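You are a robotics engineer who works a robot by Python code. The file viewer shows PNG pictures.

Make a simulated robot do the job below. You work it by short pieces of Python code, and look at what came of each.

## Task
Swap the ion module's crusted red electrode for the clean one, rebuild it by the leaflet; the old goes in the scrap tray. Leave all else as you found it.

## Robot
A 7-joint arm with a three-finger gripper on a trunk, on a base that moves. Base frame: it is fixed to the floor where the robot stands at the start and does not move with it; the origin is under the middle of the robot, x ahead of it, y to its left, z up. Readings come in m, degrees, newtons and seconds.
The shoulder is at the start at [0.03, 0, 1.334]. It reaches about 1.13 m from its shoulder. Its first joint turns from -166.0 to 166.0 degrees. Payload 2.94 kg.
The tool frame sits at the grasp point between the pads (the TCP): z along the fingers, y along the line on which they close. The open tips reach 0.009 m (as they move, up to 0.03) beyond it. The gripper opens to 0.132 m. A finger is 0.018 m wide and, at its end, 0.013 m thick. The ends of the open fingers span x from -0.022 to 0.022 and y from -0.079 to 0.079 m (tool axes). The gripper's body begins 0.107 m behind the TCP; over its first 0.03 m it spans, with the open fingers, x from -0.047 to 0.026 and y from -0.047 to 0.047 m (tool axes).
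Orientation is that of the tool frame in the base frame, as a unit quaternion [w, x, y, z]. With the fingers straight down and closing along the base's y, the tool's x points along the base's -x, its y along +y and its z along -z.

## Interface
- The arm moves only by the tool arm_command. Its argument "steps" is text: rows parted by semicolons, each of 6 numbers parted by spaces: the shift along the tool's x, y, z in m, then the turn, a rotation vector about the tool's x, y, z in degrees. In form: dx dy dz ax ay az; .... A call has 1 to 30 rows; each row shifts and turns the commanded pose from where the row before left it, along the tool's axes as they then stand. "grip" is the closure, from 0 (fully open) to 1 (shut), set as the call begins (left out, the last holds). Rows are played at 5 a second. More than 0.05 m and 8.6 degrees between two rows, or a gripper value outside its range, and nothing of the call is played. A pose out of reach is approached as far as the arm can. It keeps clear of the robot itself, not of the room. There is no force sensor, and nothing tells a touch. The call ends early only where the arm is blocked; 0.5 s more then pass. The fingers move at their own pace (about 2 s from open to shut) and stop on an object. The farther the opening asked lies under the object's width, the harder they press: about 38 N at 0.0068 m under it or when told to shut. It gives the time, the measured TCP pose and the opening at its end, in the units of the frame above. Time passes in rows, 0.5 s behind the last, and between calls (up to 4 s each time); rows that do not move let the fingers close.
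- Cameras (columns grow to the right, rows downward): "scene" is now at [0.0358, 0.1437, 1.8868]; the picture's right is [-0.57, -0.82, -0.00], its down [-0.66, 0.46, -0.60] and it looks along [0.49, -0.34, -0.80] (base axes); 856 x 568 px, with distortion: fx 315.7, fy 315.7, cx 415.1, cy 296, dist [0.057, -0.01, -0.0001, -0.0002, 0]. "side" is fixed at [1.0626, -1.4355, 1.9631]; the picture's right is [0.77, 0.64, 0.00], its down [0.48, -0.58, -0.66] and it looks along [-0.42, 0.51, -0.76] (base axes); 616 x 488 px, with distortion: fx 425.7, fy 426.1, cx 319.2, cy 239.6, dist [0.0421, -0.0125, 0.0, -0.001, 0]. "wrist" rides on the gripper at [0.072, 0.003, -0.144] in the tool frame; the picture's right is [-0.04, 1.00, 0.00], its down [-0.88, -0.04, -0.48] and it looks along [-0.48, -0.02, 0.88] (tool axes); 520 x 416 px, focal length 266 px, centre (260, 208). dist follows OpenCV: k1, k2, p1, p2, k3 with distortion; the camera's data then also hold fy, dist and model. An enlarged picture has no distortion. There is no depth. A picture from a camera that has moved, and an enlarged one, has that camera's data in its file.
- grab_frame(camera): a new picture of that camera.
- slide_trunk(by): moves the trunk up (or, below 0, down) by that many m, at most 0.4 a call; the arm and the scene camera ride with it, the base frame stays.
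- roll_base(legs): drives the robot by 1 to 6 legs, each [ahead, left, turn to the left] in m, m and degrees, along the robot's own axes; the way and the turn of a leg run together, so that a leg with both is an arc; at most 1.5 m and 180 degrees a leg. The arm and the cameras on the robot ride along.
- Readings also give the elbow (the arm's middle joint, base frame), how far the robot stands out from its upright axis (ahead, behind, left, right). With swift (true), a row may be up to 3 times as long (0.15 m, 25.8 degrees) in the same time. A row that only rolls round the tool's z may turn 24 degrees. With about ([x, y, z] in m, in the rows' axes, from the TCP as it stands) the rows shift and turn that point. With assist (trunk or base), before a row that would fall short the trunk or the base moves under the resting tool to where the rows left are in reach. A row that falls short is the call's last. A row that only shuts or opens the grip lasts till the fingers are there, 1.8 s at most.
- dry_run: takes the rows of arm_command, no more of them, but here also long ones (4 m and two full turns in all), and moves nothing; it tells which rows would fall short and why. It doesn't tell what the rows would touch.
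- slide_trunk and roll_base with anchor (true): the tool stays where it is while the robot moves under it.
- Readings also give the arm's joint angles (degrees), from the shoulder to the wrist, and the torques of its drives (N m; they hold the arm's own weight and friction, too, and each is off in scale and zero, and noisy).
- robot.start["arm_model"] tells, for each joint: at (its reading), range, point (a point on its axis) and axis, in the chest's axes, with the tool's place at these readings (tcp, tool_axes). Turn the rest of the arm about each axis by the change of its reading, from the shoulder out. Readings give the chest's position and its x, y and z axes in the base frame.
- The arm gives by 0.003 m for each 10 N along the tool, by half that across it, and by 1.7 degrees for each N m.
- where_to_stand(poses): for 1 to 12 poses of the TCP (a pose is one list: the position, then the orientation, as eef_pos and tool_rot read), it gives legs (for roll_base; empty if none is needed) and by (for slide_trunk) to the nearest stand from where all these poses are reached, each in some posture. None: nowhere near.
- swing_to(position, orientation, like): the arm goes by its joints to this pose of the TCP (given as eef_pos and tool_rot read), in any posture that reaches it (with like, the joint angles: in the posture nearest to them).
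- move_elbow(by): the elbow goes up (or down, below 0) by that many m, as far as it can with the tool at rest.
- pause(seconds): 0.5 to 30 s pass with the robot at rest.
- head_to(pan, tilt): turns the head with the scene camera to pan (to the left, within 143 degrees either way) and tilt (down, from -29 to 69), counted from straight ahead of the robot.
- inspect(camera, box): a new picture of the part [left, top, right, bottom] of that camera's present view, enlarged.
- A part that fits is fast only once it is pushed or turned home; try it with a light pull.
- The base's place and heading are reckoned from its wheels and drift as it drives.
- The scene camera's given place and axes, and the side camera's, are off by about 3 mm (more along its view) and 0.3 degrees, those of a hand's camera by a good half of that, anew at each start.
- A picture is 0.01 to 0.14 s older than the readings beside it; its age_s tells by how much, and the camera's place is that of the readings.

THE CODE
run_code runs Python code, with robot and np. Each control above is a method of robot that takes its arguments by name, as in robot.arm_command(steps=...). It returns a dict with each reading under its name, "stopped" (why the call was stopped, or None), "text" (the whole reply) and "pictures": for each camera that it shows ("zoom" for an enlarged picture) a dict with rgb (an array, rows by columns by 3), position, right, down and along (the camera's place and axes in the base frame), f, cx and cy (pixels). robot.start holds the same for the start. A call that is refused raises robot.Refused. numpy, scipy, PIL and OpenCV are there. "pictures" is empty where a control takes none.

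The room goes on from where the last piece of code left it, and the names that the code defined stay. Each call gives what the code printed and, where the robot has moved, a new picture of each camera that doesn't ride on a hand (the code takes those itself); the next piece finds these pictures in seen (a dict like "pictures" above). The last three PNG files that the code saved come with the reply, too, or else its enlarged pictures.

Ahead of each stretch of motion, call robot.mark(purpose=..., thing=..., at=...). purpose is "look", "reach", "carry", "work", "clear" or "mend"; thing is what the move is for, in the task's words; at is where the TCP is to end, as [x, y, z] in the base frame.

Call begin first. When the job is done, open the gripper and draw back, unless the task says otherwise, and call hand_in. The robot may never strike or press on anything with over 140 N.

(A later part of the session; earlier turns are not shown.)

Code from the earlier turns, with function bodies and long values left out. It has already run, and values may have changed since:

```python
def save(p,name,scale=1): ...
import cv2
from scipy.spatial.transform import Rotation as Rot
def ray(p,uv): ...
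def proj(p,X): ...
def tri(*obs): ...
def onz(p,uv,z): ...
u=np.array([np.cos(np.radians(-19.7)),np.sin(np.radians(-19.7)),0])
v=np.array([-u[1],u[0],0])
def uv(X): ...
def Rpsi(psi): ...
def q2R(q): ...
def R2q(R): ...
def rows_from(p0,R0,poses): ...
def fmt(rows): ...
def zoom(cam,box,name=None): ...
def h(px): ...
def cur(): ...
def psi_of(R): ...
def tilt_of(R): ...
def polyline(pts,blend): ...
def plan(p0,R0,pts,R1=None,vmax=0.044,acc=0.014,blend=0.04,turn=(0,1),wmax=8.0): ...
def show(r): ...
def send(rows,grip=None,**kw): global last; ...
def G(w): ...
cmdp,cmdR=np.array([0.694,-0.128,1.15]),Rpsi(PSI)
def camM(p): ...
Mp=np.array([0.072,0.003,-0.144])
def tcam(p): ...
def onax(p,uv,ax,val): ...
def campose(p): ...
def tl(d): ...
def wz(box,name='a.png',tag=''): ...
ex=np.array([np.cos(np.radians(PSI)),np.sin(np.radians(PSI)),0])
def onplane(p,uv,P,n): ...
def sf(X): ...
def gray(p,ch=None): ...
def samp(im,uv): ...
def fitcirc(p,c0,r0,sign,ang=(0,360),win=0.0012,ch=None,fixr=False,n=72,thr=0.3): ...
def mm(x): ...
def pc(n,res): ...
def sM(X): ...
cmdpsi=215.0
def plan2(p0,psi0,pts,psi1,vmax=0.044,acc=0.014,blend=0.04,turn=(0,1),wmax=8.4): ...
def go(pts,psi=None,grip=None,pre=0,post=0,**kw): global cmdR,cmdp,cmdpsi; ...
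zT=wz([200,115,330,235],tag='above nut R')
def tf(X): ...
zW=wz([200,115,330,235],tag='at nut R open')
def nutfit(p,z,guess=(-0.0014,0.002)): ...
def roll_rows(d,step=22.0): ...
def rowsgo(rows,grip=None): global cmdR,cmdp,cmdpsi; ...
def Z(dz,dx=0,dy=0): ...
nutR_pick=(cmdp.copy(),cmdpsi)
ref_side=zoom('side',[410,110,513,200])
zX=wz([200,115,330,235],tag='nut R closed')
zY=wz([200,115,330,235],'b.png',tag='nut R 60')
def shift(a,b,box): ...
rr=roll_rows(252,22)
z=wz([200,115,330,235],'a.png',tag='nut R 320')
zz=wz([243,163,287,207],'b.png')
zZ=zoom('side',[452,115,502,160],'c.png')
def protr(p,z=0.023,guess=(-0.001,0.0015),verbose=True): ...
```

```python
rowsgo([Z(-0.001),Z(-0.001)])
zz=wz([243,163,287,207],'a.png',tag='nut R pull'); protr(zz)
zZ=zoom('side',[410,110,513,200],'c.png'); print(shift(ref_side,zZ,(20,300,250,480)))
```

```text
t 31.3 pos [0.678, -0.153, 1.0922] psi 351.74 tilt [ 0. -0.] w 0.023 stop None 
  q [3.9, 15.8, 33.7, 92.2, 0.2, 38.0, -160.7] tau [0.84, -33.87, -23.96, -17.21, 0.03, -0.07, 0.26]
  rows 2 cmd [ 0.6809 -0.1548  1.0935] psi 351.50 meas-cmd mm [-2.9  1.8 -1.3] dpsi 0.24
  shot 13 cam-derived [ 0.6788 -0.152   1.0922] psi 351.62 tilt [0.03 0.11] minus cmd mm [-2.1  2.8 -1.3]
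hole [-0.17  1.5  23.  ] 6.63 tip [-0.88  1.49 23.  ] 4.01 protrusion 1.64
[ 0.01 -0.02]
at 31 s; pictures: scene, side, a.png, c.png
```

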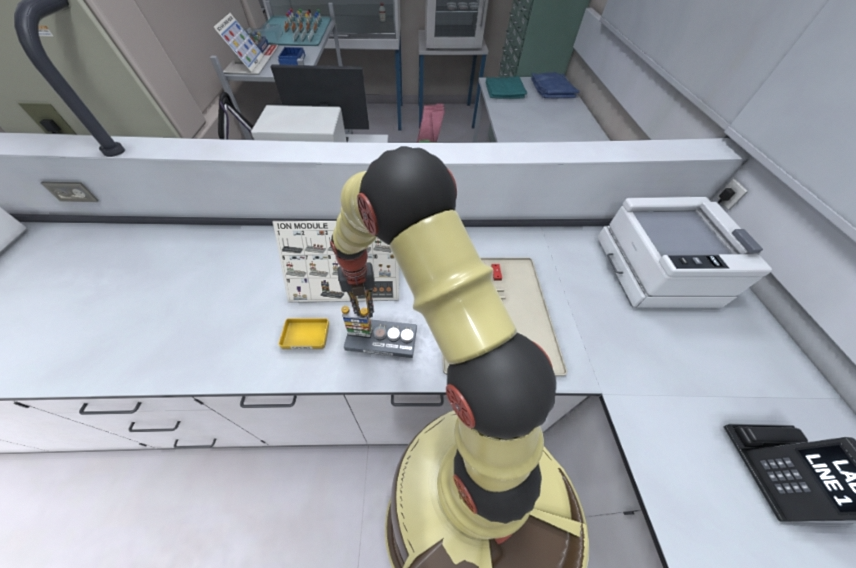

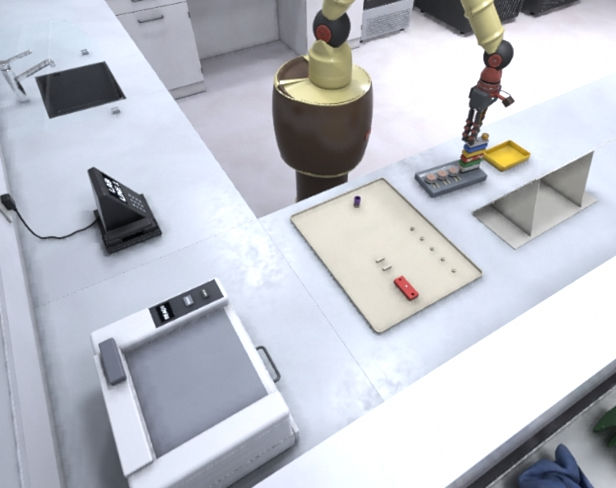

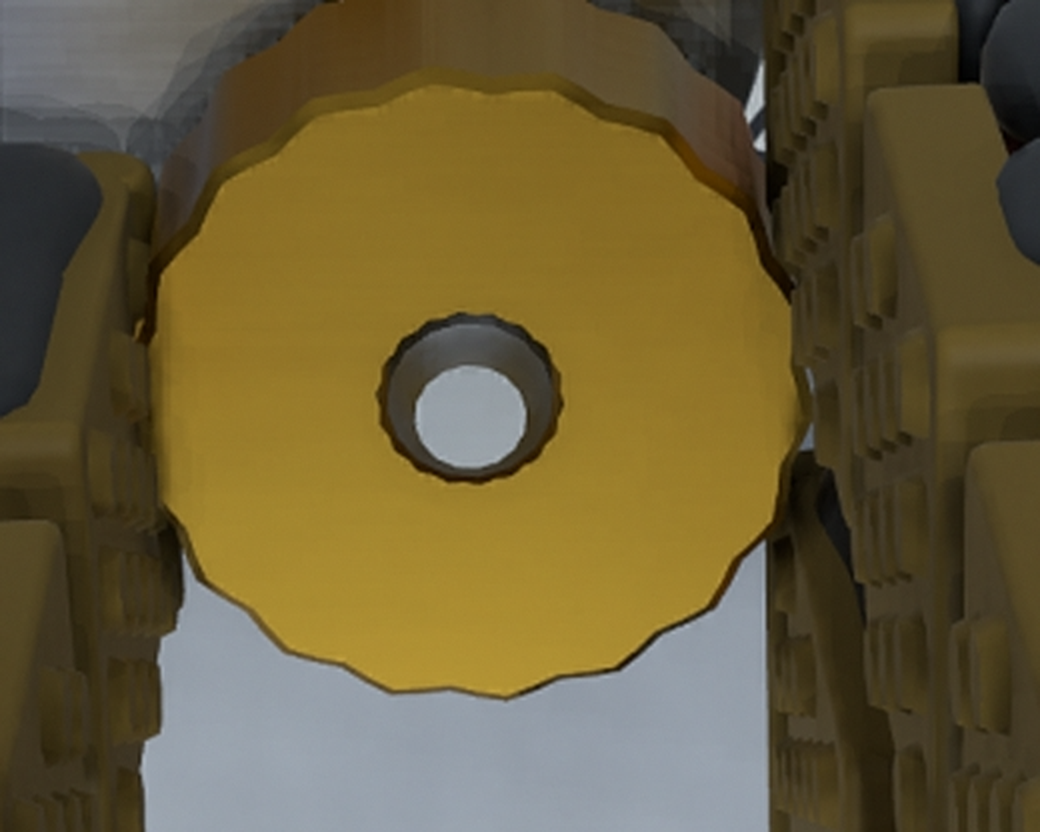

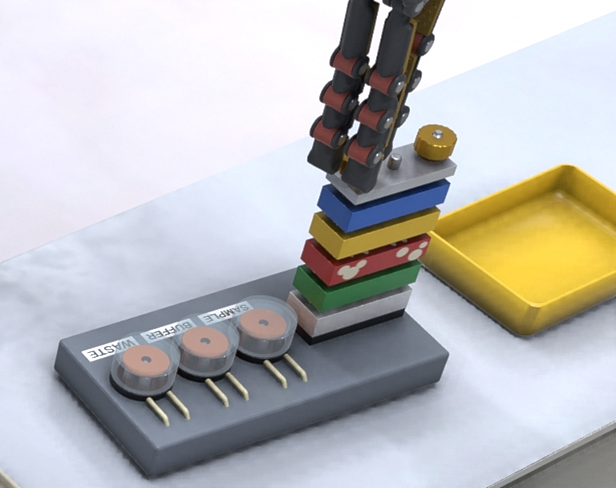

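```python
def rewind(d,dz=0.0,dx=0,dy=0,w=0.033):
    s=np.sign(d); rr=[Z(0),np.array([dx,dy,dz,0,0,-8*s])]+[np.array([0,0,0,0,0,-(d-16*s)/13])]*13+[np.array([0,0,0,0,0,-8*s])]
    return rowsgo(rr,grip=G(w))
def stroke(d,dz=0.0,dz2=0.0,w=0.015):
    s=np.sign(d); n=int(np.ceil((abs(d)-16)/23.8))
    rr=[Z(0),np.array([0,0,dz,0,0,-8*s])]+[np.array([0,0,0,0,0,-(d-16*s)/n])]*n+[np.array([0,0,dz2,0,0,-8*s])]
    return rowsgo(rr,grip=G(w))
rewind(-320,dz=0.002)
zz=wz([243,163,287,207],'a.png',tag='nut R rewound'); protr(zz)
stroke(324,-0.001,-0.0018)
zz=wz([243,163,287,207],'b.png',tag='nut R stroke 2'); protr(zz)
```

```text
t 35.4 pos [0.6803, -0.1542, 1.092] psi 31.43 tilt [ 0.03 -0.11] w 0.033 stop None 
  q [3.9, 15.7, 34.2, 91.6, -0.1, 38.2, 159.7] tau [-0.59, -29.66, -20.78, -14.32, 0.02, 0.18, 0.12]
  rows 16 cmd [ 0.6809 -0.1548  1.0915] psi 31.50 meas-cmd mm [-0.6  0.6  0.5] dpsi -0.07
  shot 14 cam-derived [ 0.6813 -0.153   1.0924] psi 31.38 tilt [ 0.04 -0.05] minus cmd mm [0.4 1.9 0.9]
hole [-0.74  0.69 23.  ] 6.2 tip [-1.7   0.68 23.  ] 4.02 protrusion 2.21
t 39.8 pos [0.6801, -0.1522, 1.0929] psi 355.53 tilt [0.   0.11] w 0.0229 stop None 
  q [4.0, 15.5, 34.1, 91.9, 0.3, 38.2, -164.8] tau [1.86, -32.19, -21.69, -14.35, -0.3, 0.38, 0.17]
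  rows 16 cmd [ 0.6809 -0.1548  1.0943] psi 355.50 meas-cmd mm [-0.8  2.6 -1.4] dpsi 0.03
  shot 15 cam-derived [ 0.6801 -0.1504  1.0936] psi 355.65 tilt [0.   0.15] minus cmd mm [-0.8  4.4 -0.7]
hole [-1.02  1.81 23.  ] 6.63 tip [-1.34  1.8  23.  ] 3.99 protrusion 0.73
at 40 s; pictures: scene, side, a.png, b.png
```

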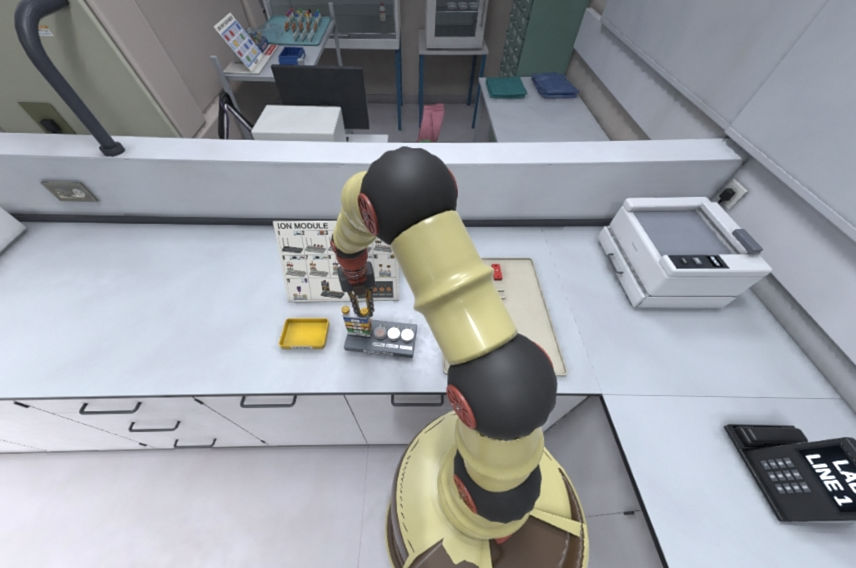

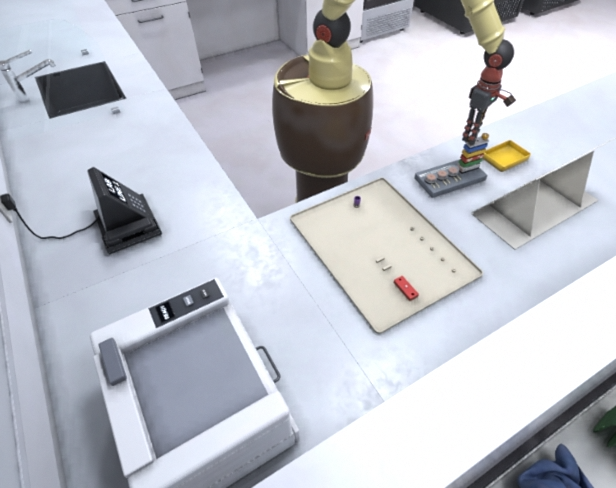

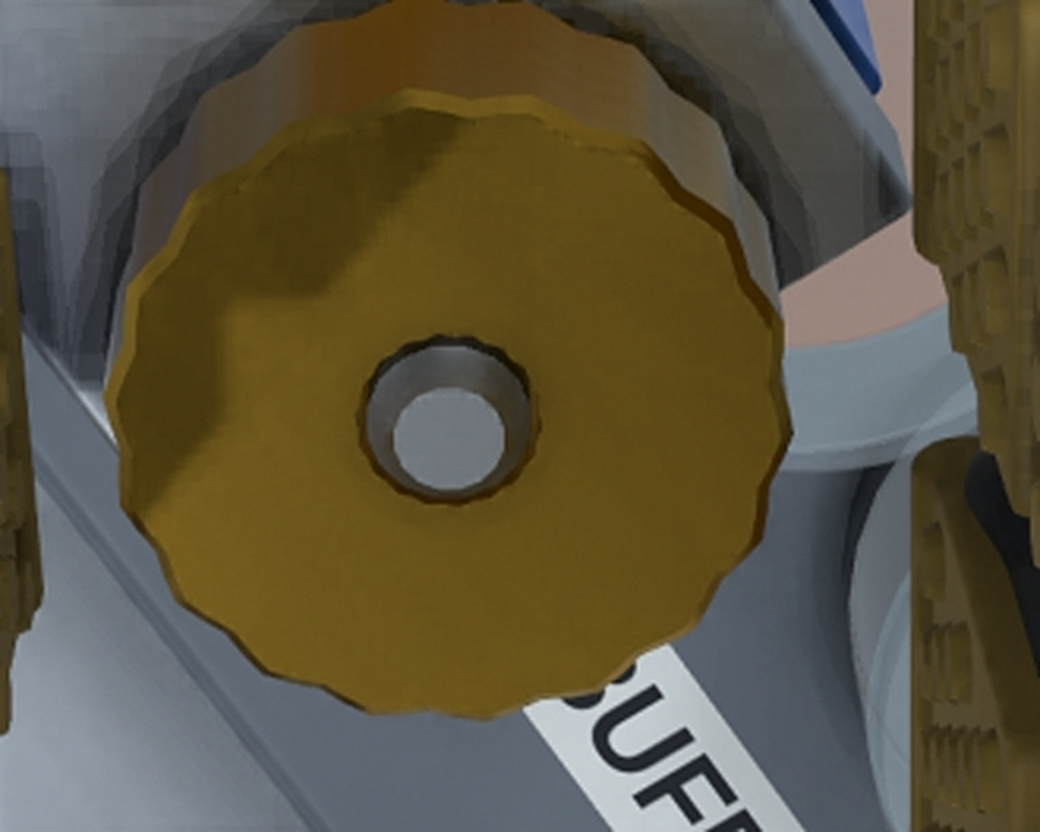

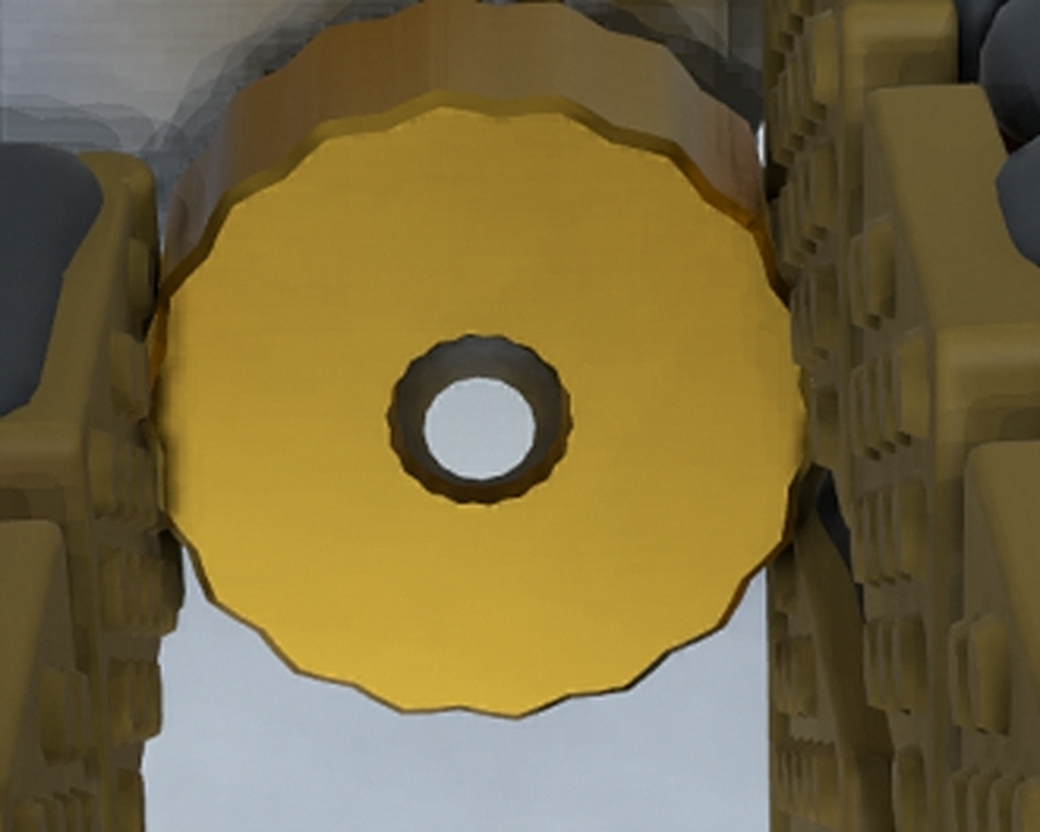

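```python
turnsR=644
rewind(-324,dz=0.0019)
stroke(324,-0.001,-0.0018); turnsR+=324
zz=wz([243,163,287,207],'a.png',tag='nut R stroke 3'); protr(zz)
z=wz([200,115,330,235],'b.png')
```

```text
t 43.9 pos [0.6785, -0.1528, 1.0941] psi 31.32 tilt [ 0.2 -0.3] w 0.0327 stop None 
  q [3.8, 15.3, 34.6, 91.6, -0.4, 38.1, 160.3] tau [-0.01, -30.23, -20.7, -15.03, -0.06, 0.14, 0.14]
  rows 16 cmd [ 0.6809 -0.1548  1.0924] psi 31.50 meas-cmd mm [-2.4  2.   1.7] dpsi -0.18
t 48.3 pos [0.6791, -0.152, 1.0933] psi 355.76 tilt [ 0.23 -0.01] w 0.0231 stop None 
  q [3.9, 15.2, 34.3, 92.0, 0.1, 38.0, -164.6] tau [1.15, -33.08, -22.66, -15.12, -0.26, 1.48, 0.12]
  rows 16 cmd [ 0.6809 -0.1548  1.0952] psi 355.50 meas-cmd mm [-1.8  2.8 -1.9] dpsi 0.26
  shot 16 cam-derived [ 0.6802 -0.1512  1.0937] psi 355.68 tilt [0.29 0.02] minus cmd mm [-0.8  3.6 -1.5]
hole [-1.75  2.15 23.  ] 6.68 tip [-1.65  2.16 23.  ] 3.99 protrusion -0.24
  shot 17 cam-derived [ 0.6802 -0.1512  1.0937] psi 355.68 tilt [0.29 0.02] minus cmd mm [-0.8  3.6 -1.5]
at 48 s; pictures: scene, side, a.png, b.png
```

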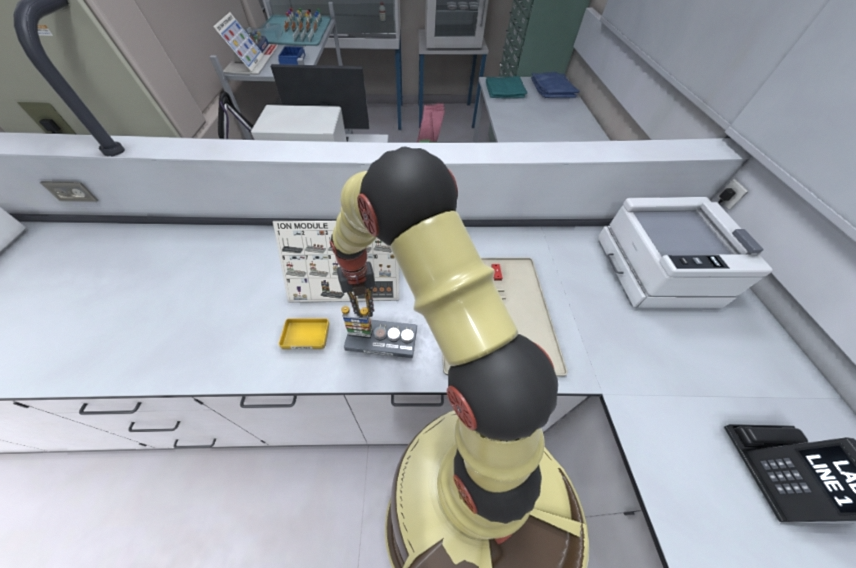

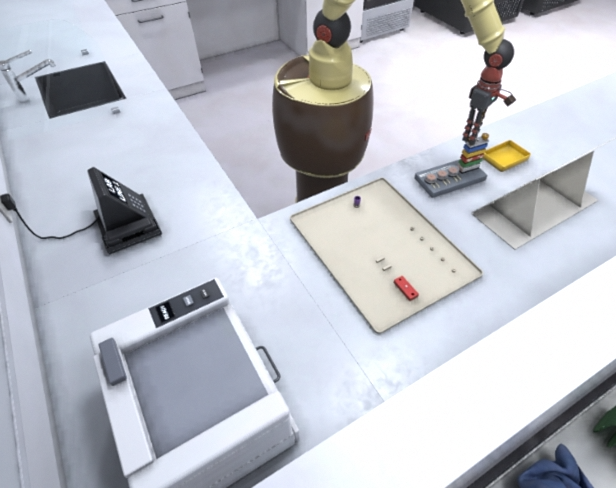

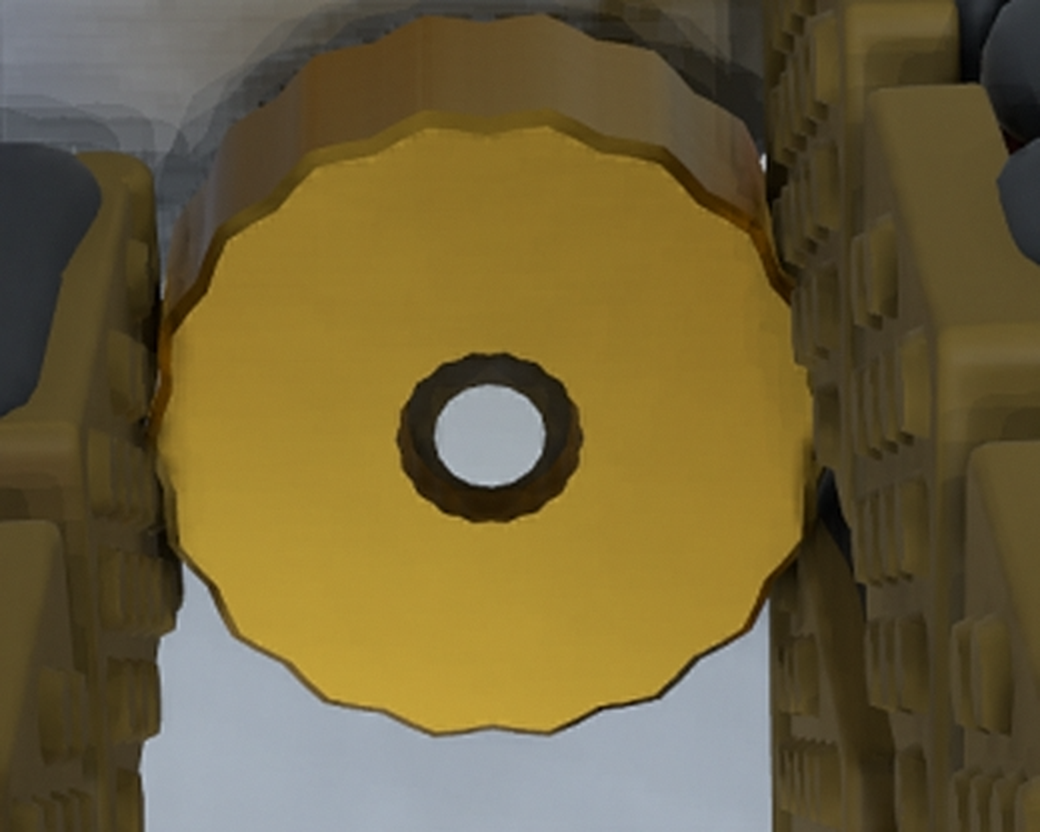

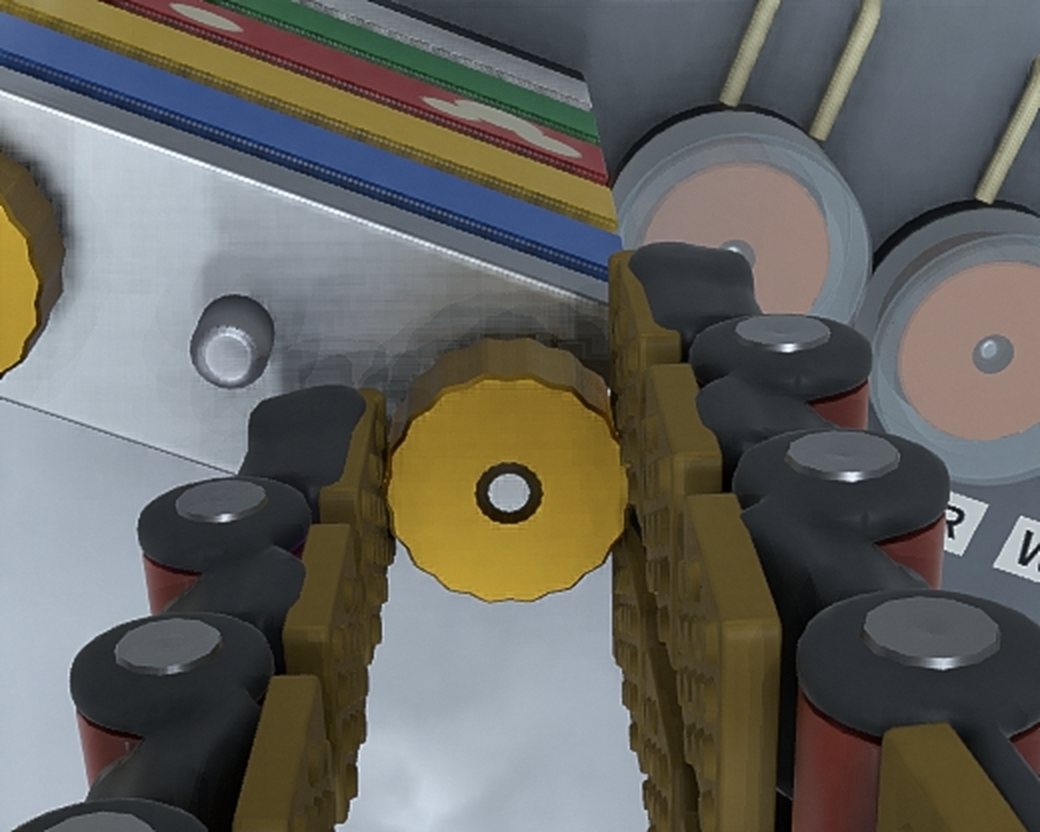

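```python
rewind(-324,dz=0.0019)
stroke(324,-0.001,-0.0018); turnsR+=324
zz=wz([243,163,287,207],'a.png',tag='nut R stroke 4'); protr(zz)
```

```text
t 52.4 pos [0.6794, -0.1531, 1.0949] psi 31.80 tilt [ 0.06 -0.22] w 0.033 stop None 
  q [3.8, 15.3, 34.6, 91.4, -0.4, 38.5, 159.7] tau [-1.16, -29.75, -21.02, -15.21, -0.13, -0.1, 0.25]
  rows 16 cmd [ 0.6809 -0.1548  1.0933] psi 31.50 meas-cmd mm [-1.5  1.7  1.6] dpsi 0.30
t 57.0 pos [0.6787, -0.1524, 1.0954] psi 355.76 tilt [ 0.11 -0.  ] w 0.0232 stop None 
  q [3.9, 15.1, 34.4, 91.8, 0.0, 38.2, -164.7] tau [1.75, -33.43, -23.08, -15.34, -0.42, 0.48, 0.27]
  rows 16 cmd [ 0.6809 -0.1548  1.0961] psi 355.50 meas-cmd mm [-2.2  2.4 -0.7] dpsi 0.26
  shot 18 cam-derived [ 0.6806 -0.1503  1.0935] psi 355.84 tilt [ 0.23 -0.08] minus cmd mm [-0.3  4.5 -2.6]
hole [-1.54  2.18 23.  ] 6.66 tip [-1.06  2.2  23.  ] 3.97 protrusion -1.09
at 57 s; pictures: scene, side, a.png
```

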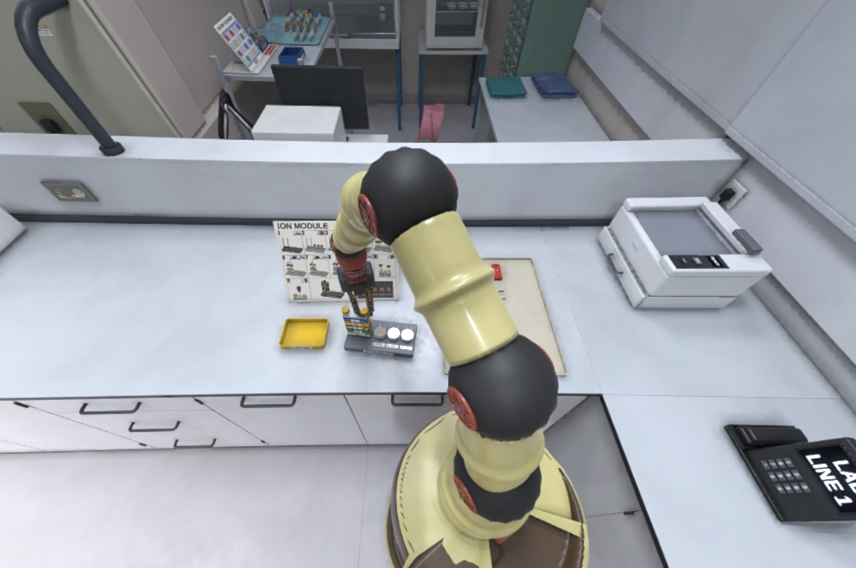

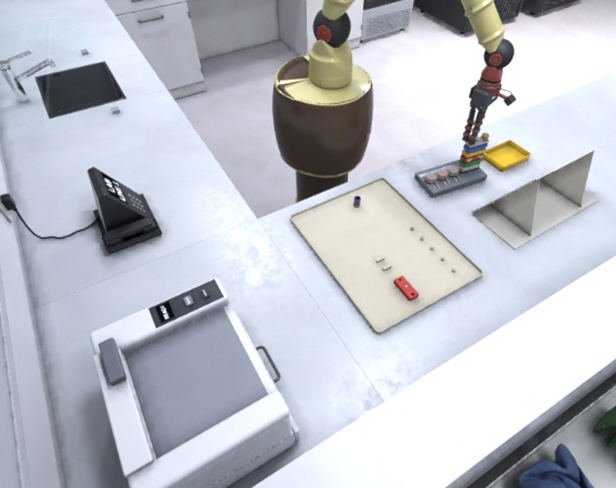

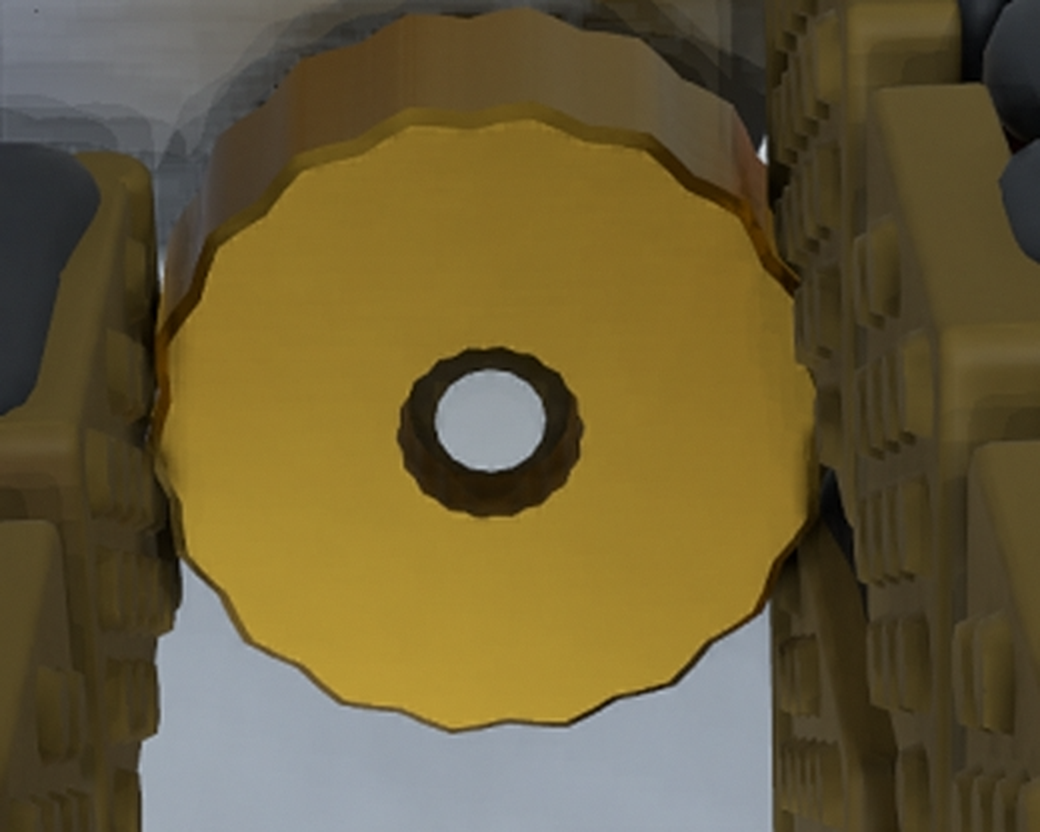

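```python
def protr2(p,z=0.023,guess=(-0.0012,0.0019)):
    T=tcam(p)
    hc=fitcirc(T,[guess[0],guess[1],z],0.0034,+1,win=0.0012,ch=(1,0,-1),ang=(40,320))
    hc=fitcirc(T,hc[0],0.0034,+1,win=0.0005,ch=(1,0,-1))
    # far edge of the rod's bright tip along x
    im=gray(T,(0,0,1)); xs=np.linspace(-0.004,0.0036,153)
    I=samp(im,proj(T,hc[0]+np.outer(xs,[1,0,0]))); g=np.gradient(I)
    k=g.argmax(); slope=(Mp[0]-hc[0][0])/(z-Mp[2])
    pr=-(xs[k]+0.002)/slope
    print('hole',mm(hc[0]),mm(2*hc[1]),'protrusion',mm(pr),'edge',g[k].round(1))
    return pr
prev=protr2(zz)
for i in range(2):
    rewind(-324,dz=0.0019)
    r=stroke(324,-0.001,-0.0018); turnsR+=324
    zz=wz([243,163,287,207],'ab'[i]+'.png',tag='nut R stroke'); pr=protr2(zz)
    if prev-pr>0.0014 or prev-pr<0.0005 or r['joint torques'][1]>-31.3 or r['stopped']: break
    prev=pr
print(turnsR)
```

```text
hole [-1.54  2.18 23.  ] 6.66 protrusion -1.02 edge 30.3
t 61.2 pos [0.6791, -0.1529, 1.0957] psi 31.69 tilt [-0.05 -0.25] w 0.0332 stop None 
  q [3.8, 15.1, 34.7, 91.3, -0.4, 38.7, 159.7] tau [-0.41, -30.17, -20.82, -14.61, -0.06, 0.14, 0.27]
  rows 16 cmd [ 0.6809 -0.1548  1.0942] psi 31.50 meas-cmd mm [-1.8  1.9  1.5] dpsi 0.19
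t 65.4 pos [0.6793, -0.1531, 1.0977] psi 355.99 tilt [ 0.11 -0.23] w 0.0233 stop None 
  q [3.7, 14.8, 34.6, 91.6, -0.4, 38.6, -164.4] tau [0.31, -28.69, -20.45, -12.51, -0.09, 1.06, 0.23]
  rows 16 cmd [ 0.6809 -0.1548  1.097 ] psi 355.50 meas-cmd mm [-1.6  1.7  0.7] dpsi 0.49
  shot 19 cam-derived [ 0.6802 -0.1514  1.0962] psi 355.97 tilt [ 0.33 -0.25] minus cmd mm [-0.7  3.4 -0.8]
hole [-1.15  2.04 23.  ] 6.62 protrusion -3.54 edge 15.4
1616
at 65 s; pictures: scene, side, a.png
```

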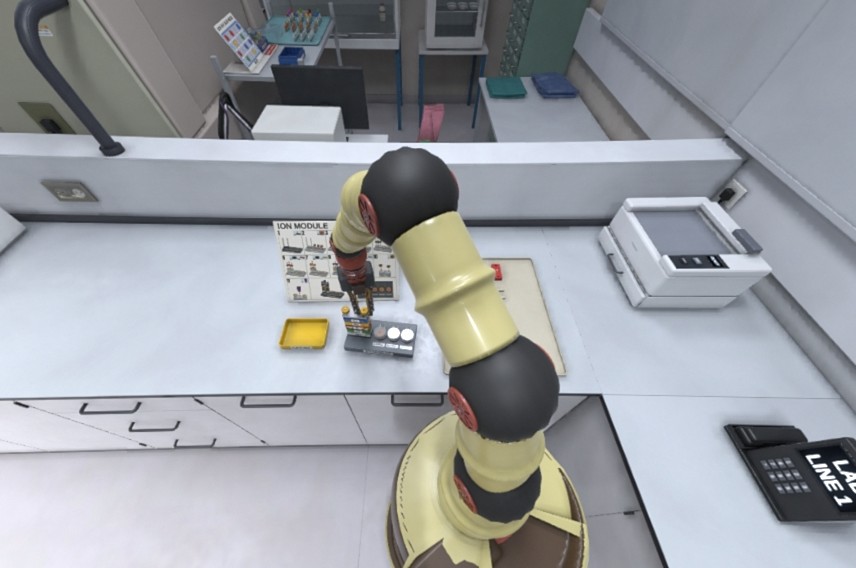

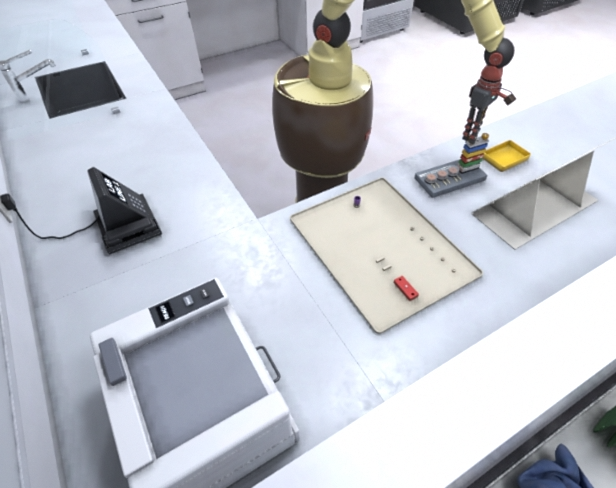

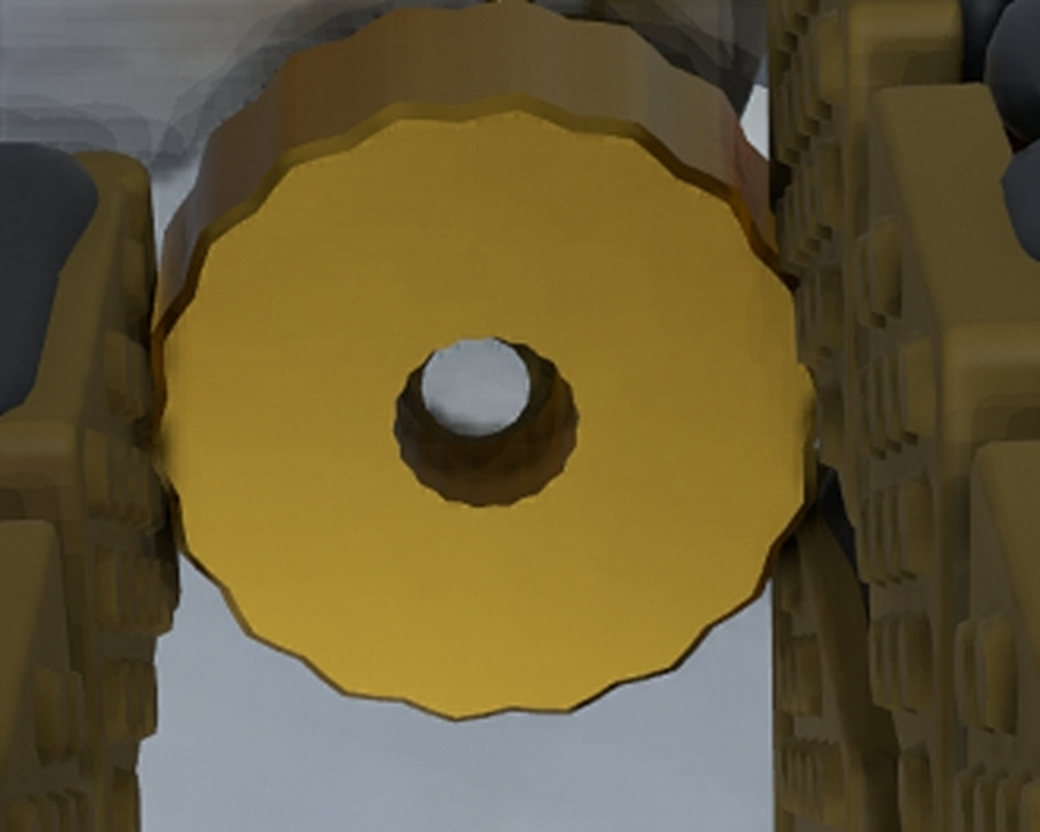

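```python
robot.mark(purpose='carry',thing='right thumb nut',at=list(0.61*u-0.225*v+[0,0,0.9395]))
go([tl([0,0,-0.022])],acc=0.003,vmax=0.007)
z=wz([200,115,330,235],'a.png',tag='nut R lifted')
zz=zoom('side',[452,110,502,155],'b.png')
zc=zoom('scene',[335,290,385,335],'c.png')
```

```text
t 66.7 pos [0.6791, -0.1538, 1.121] psi 355.64 tilt [-0.02 -0.46] w 0.0233 stop None 
  q [3.8, 13.4, 33.5, 91.8, -0.5, 41.1, -164.0] tau [-0.93, -29.72, -21.32, -14.26, 0.07, 0.12, 0.16]
  rows 5 cmd [ 0.6809 -0.1548  1.119 ] psi 355.50 meas-cmd mm [-1.8  1.   2. ]
  shot 20 cam-derived [ 0.6801 -0.1529  1.1194] psi 355.66 tilt [ 0.12 -0.39] minus cmd mm [-0.8  1.9  0.4]
at 67 s; pictures: scene, side, a.png, b.png, c.png
```

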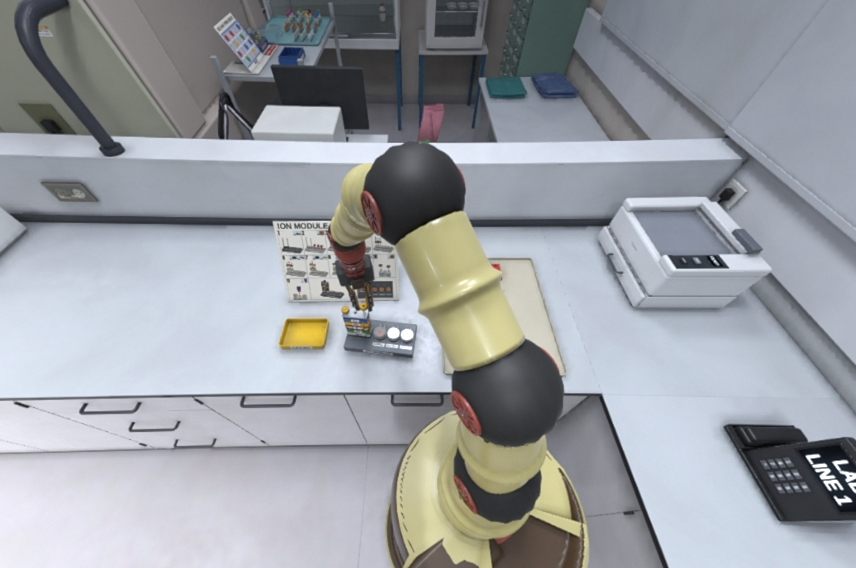

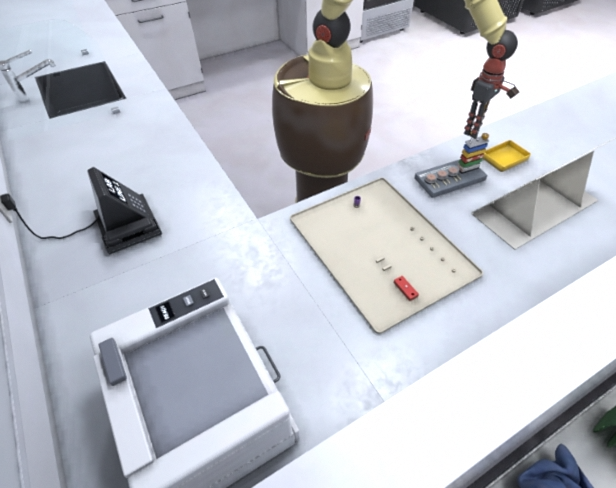

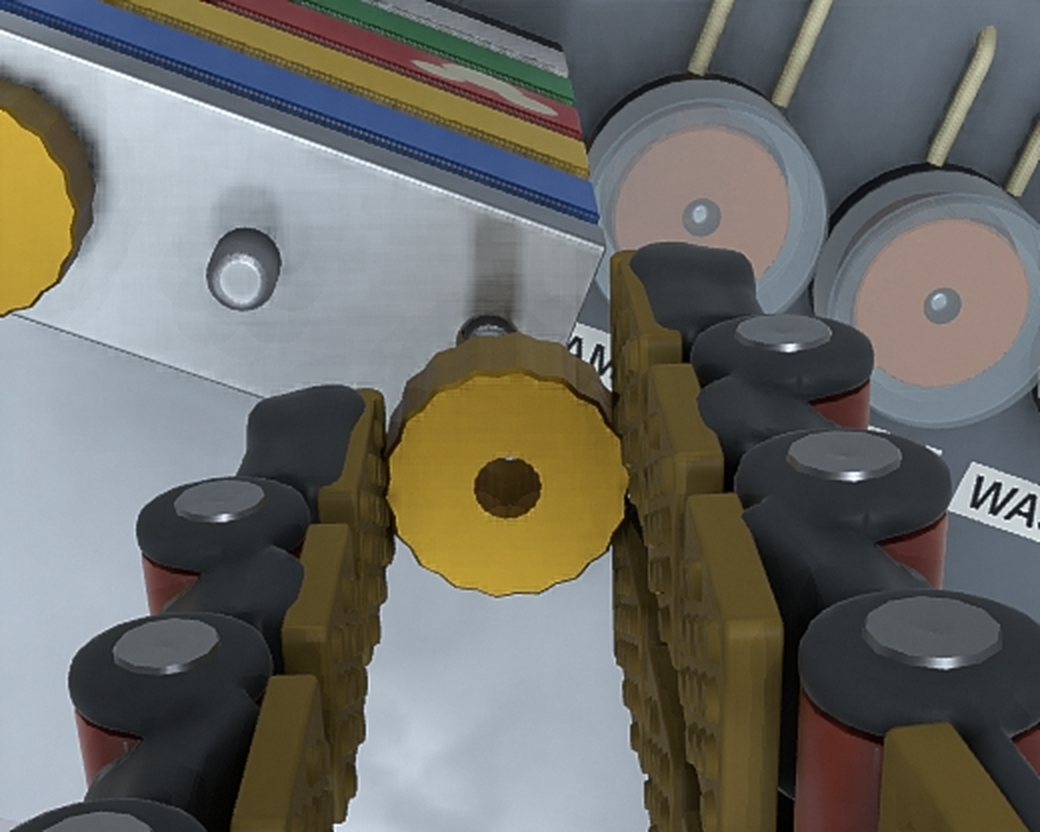

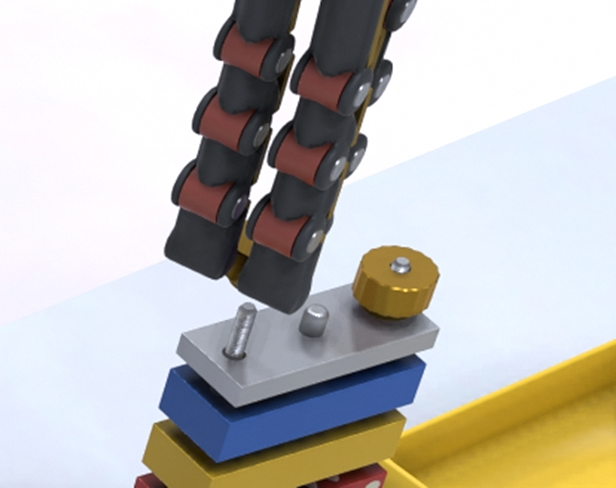

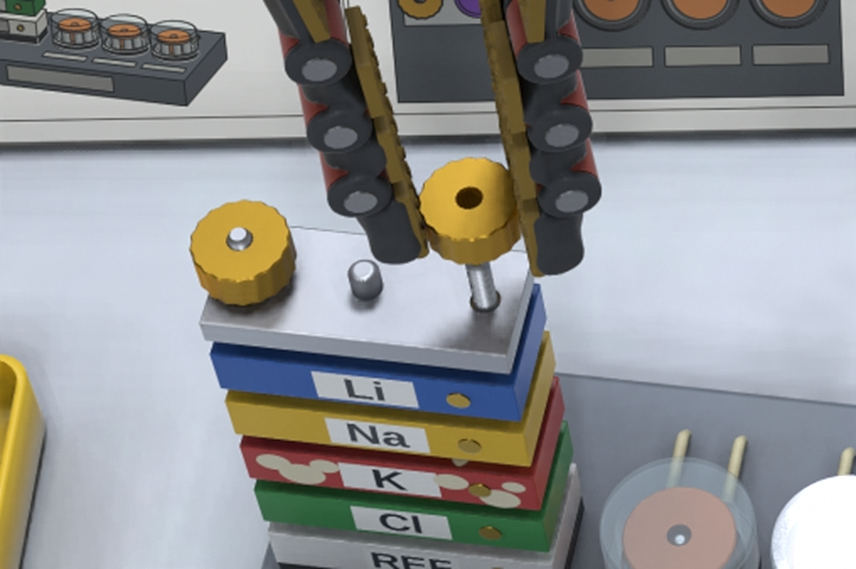

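```python
nutR_off=(cmdp.copy(),cmdpsi)
PR=0.61*u-0.225*v
go([[0.655,-0.195,1.125],PR+[0,0,1.02],PR+[0,0,0.9395]],psi=200,turn=(0,0.97),blend=0.06,acc=0.006)
z=wz([200,115,330,235],'a.png',tag='nut R on mat')
zz=zoom('side',[355,170,405,215],'b.png')
T=tcam(z); pc('hole',fitcirc(T,[-0.0012,0.002,0.023],0.0034,+1,win=0.001,ch=(1,0,-1)))
```

```text
t 72.4 pos [0.4966, -0.4174, 0.941] psi 200.15 tilt [-0.3  -0.29] w 0.0233 stop None 
  q [38.3, 14.1, 51.3, 104.3, -1.3, 10.2, -42.2] tau [-0.27, -25.37, -17.27, -5.72, 0.14, 0.07, 0.08]
  rows 23 cmd [ 0.4985 -0.4175  0.9395] psi 200.00 meas-cmd mm [-1.9  0.1  1.5]
  shot 21 cam-derived [ 0.4973 -0.4159  0.9402] psi 200.16 tilt [-0.24 -0.34] minus cmd mm [-1.1  1.6  0.7]
hole c [-1.14  2.05 23.  ] dia 6.56 res 0.04
at 72 s; pictures: scene, side, a.png, b.png
```

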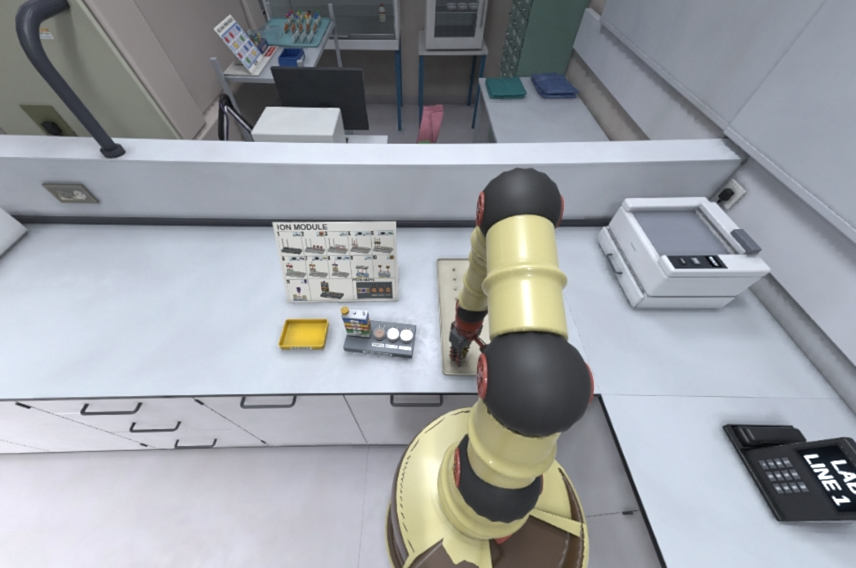

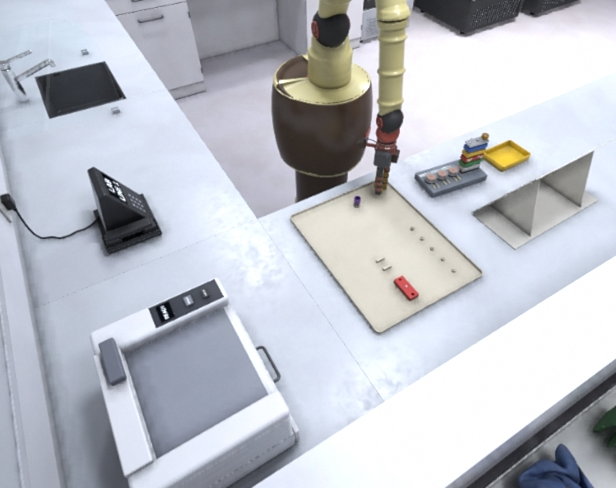

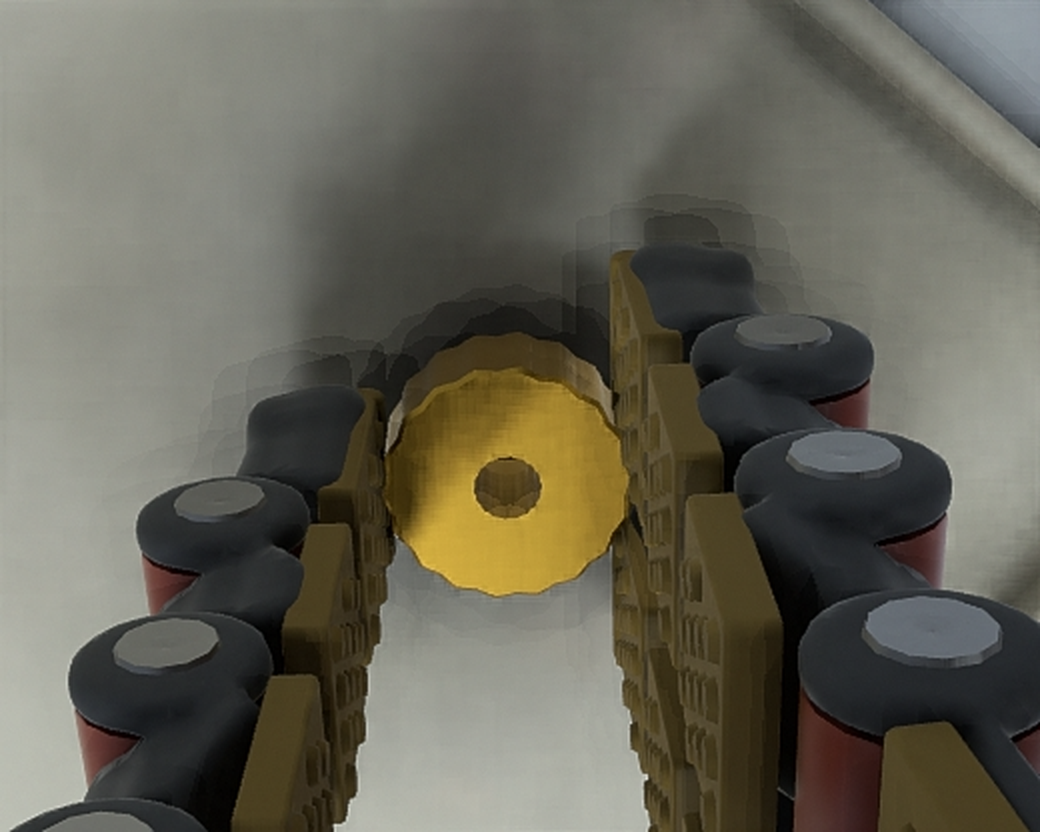

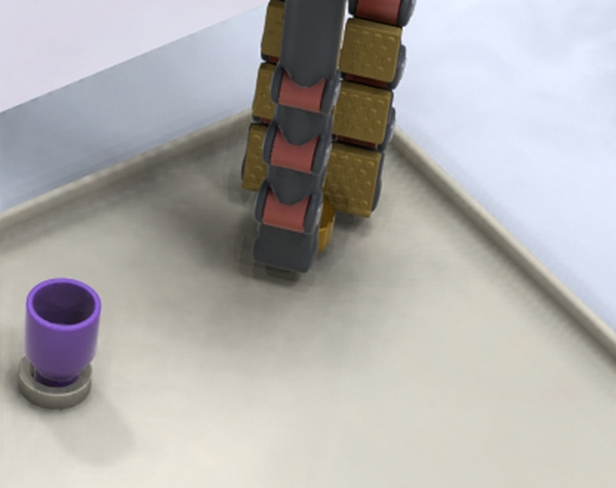

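```python
robot.mark(purpose='clear',thing='right thumb nut',at=list(tl([0,0,-0.04])))
nutR_rest=(cmdp.copy(),cmdpsi)
send([Z(0)],grip=G(0.034))
z=wz([200,115,330,235],'a.png',tag='nut R released')
T=tcam(z); res=fitcirc(T,[-0.0012,0.002,0.023],0.0034,+1,win=0.0012,ch=(1,0,-1)); pc('hole',res)
print('rodL guess',np.array(nutR_pick[0])-ex*0.0598)
```

```text
t 73.3 pos [0.4976, -0.4183, 0.9407] psi 200.28 tilt [-0.43 -0.19] w 0.0345 stop None 
  q [38.3, 14.2, 51.2, 104.2, -1.3, 10.3, -42.2] tau [-0.46, -25.32, -16.67, -6.17, 0.07, 0.0, 0.3]
  shot 22 cam-derived [ 0.4975 -0.4161  0.9396] psi 200.17 tilt [-0.3  -0.31] minus cmd mm [-1.   1.4  0.1]
hole c [-1.24  2.25 23.  ] dia 6.59 res 0.04
rodL guess [ 0.7083 -0.1016  1.0905]
at 73 s; pictures: scene, side, a.png
```

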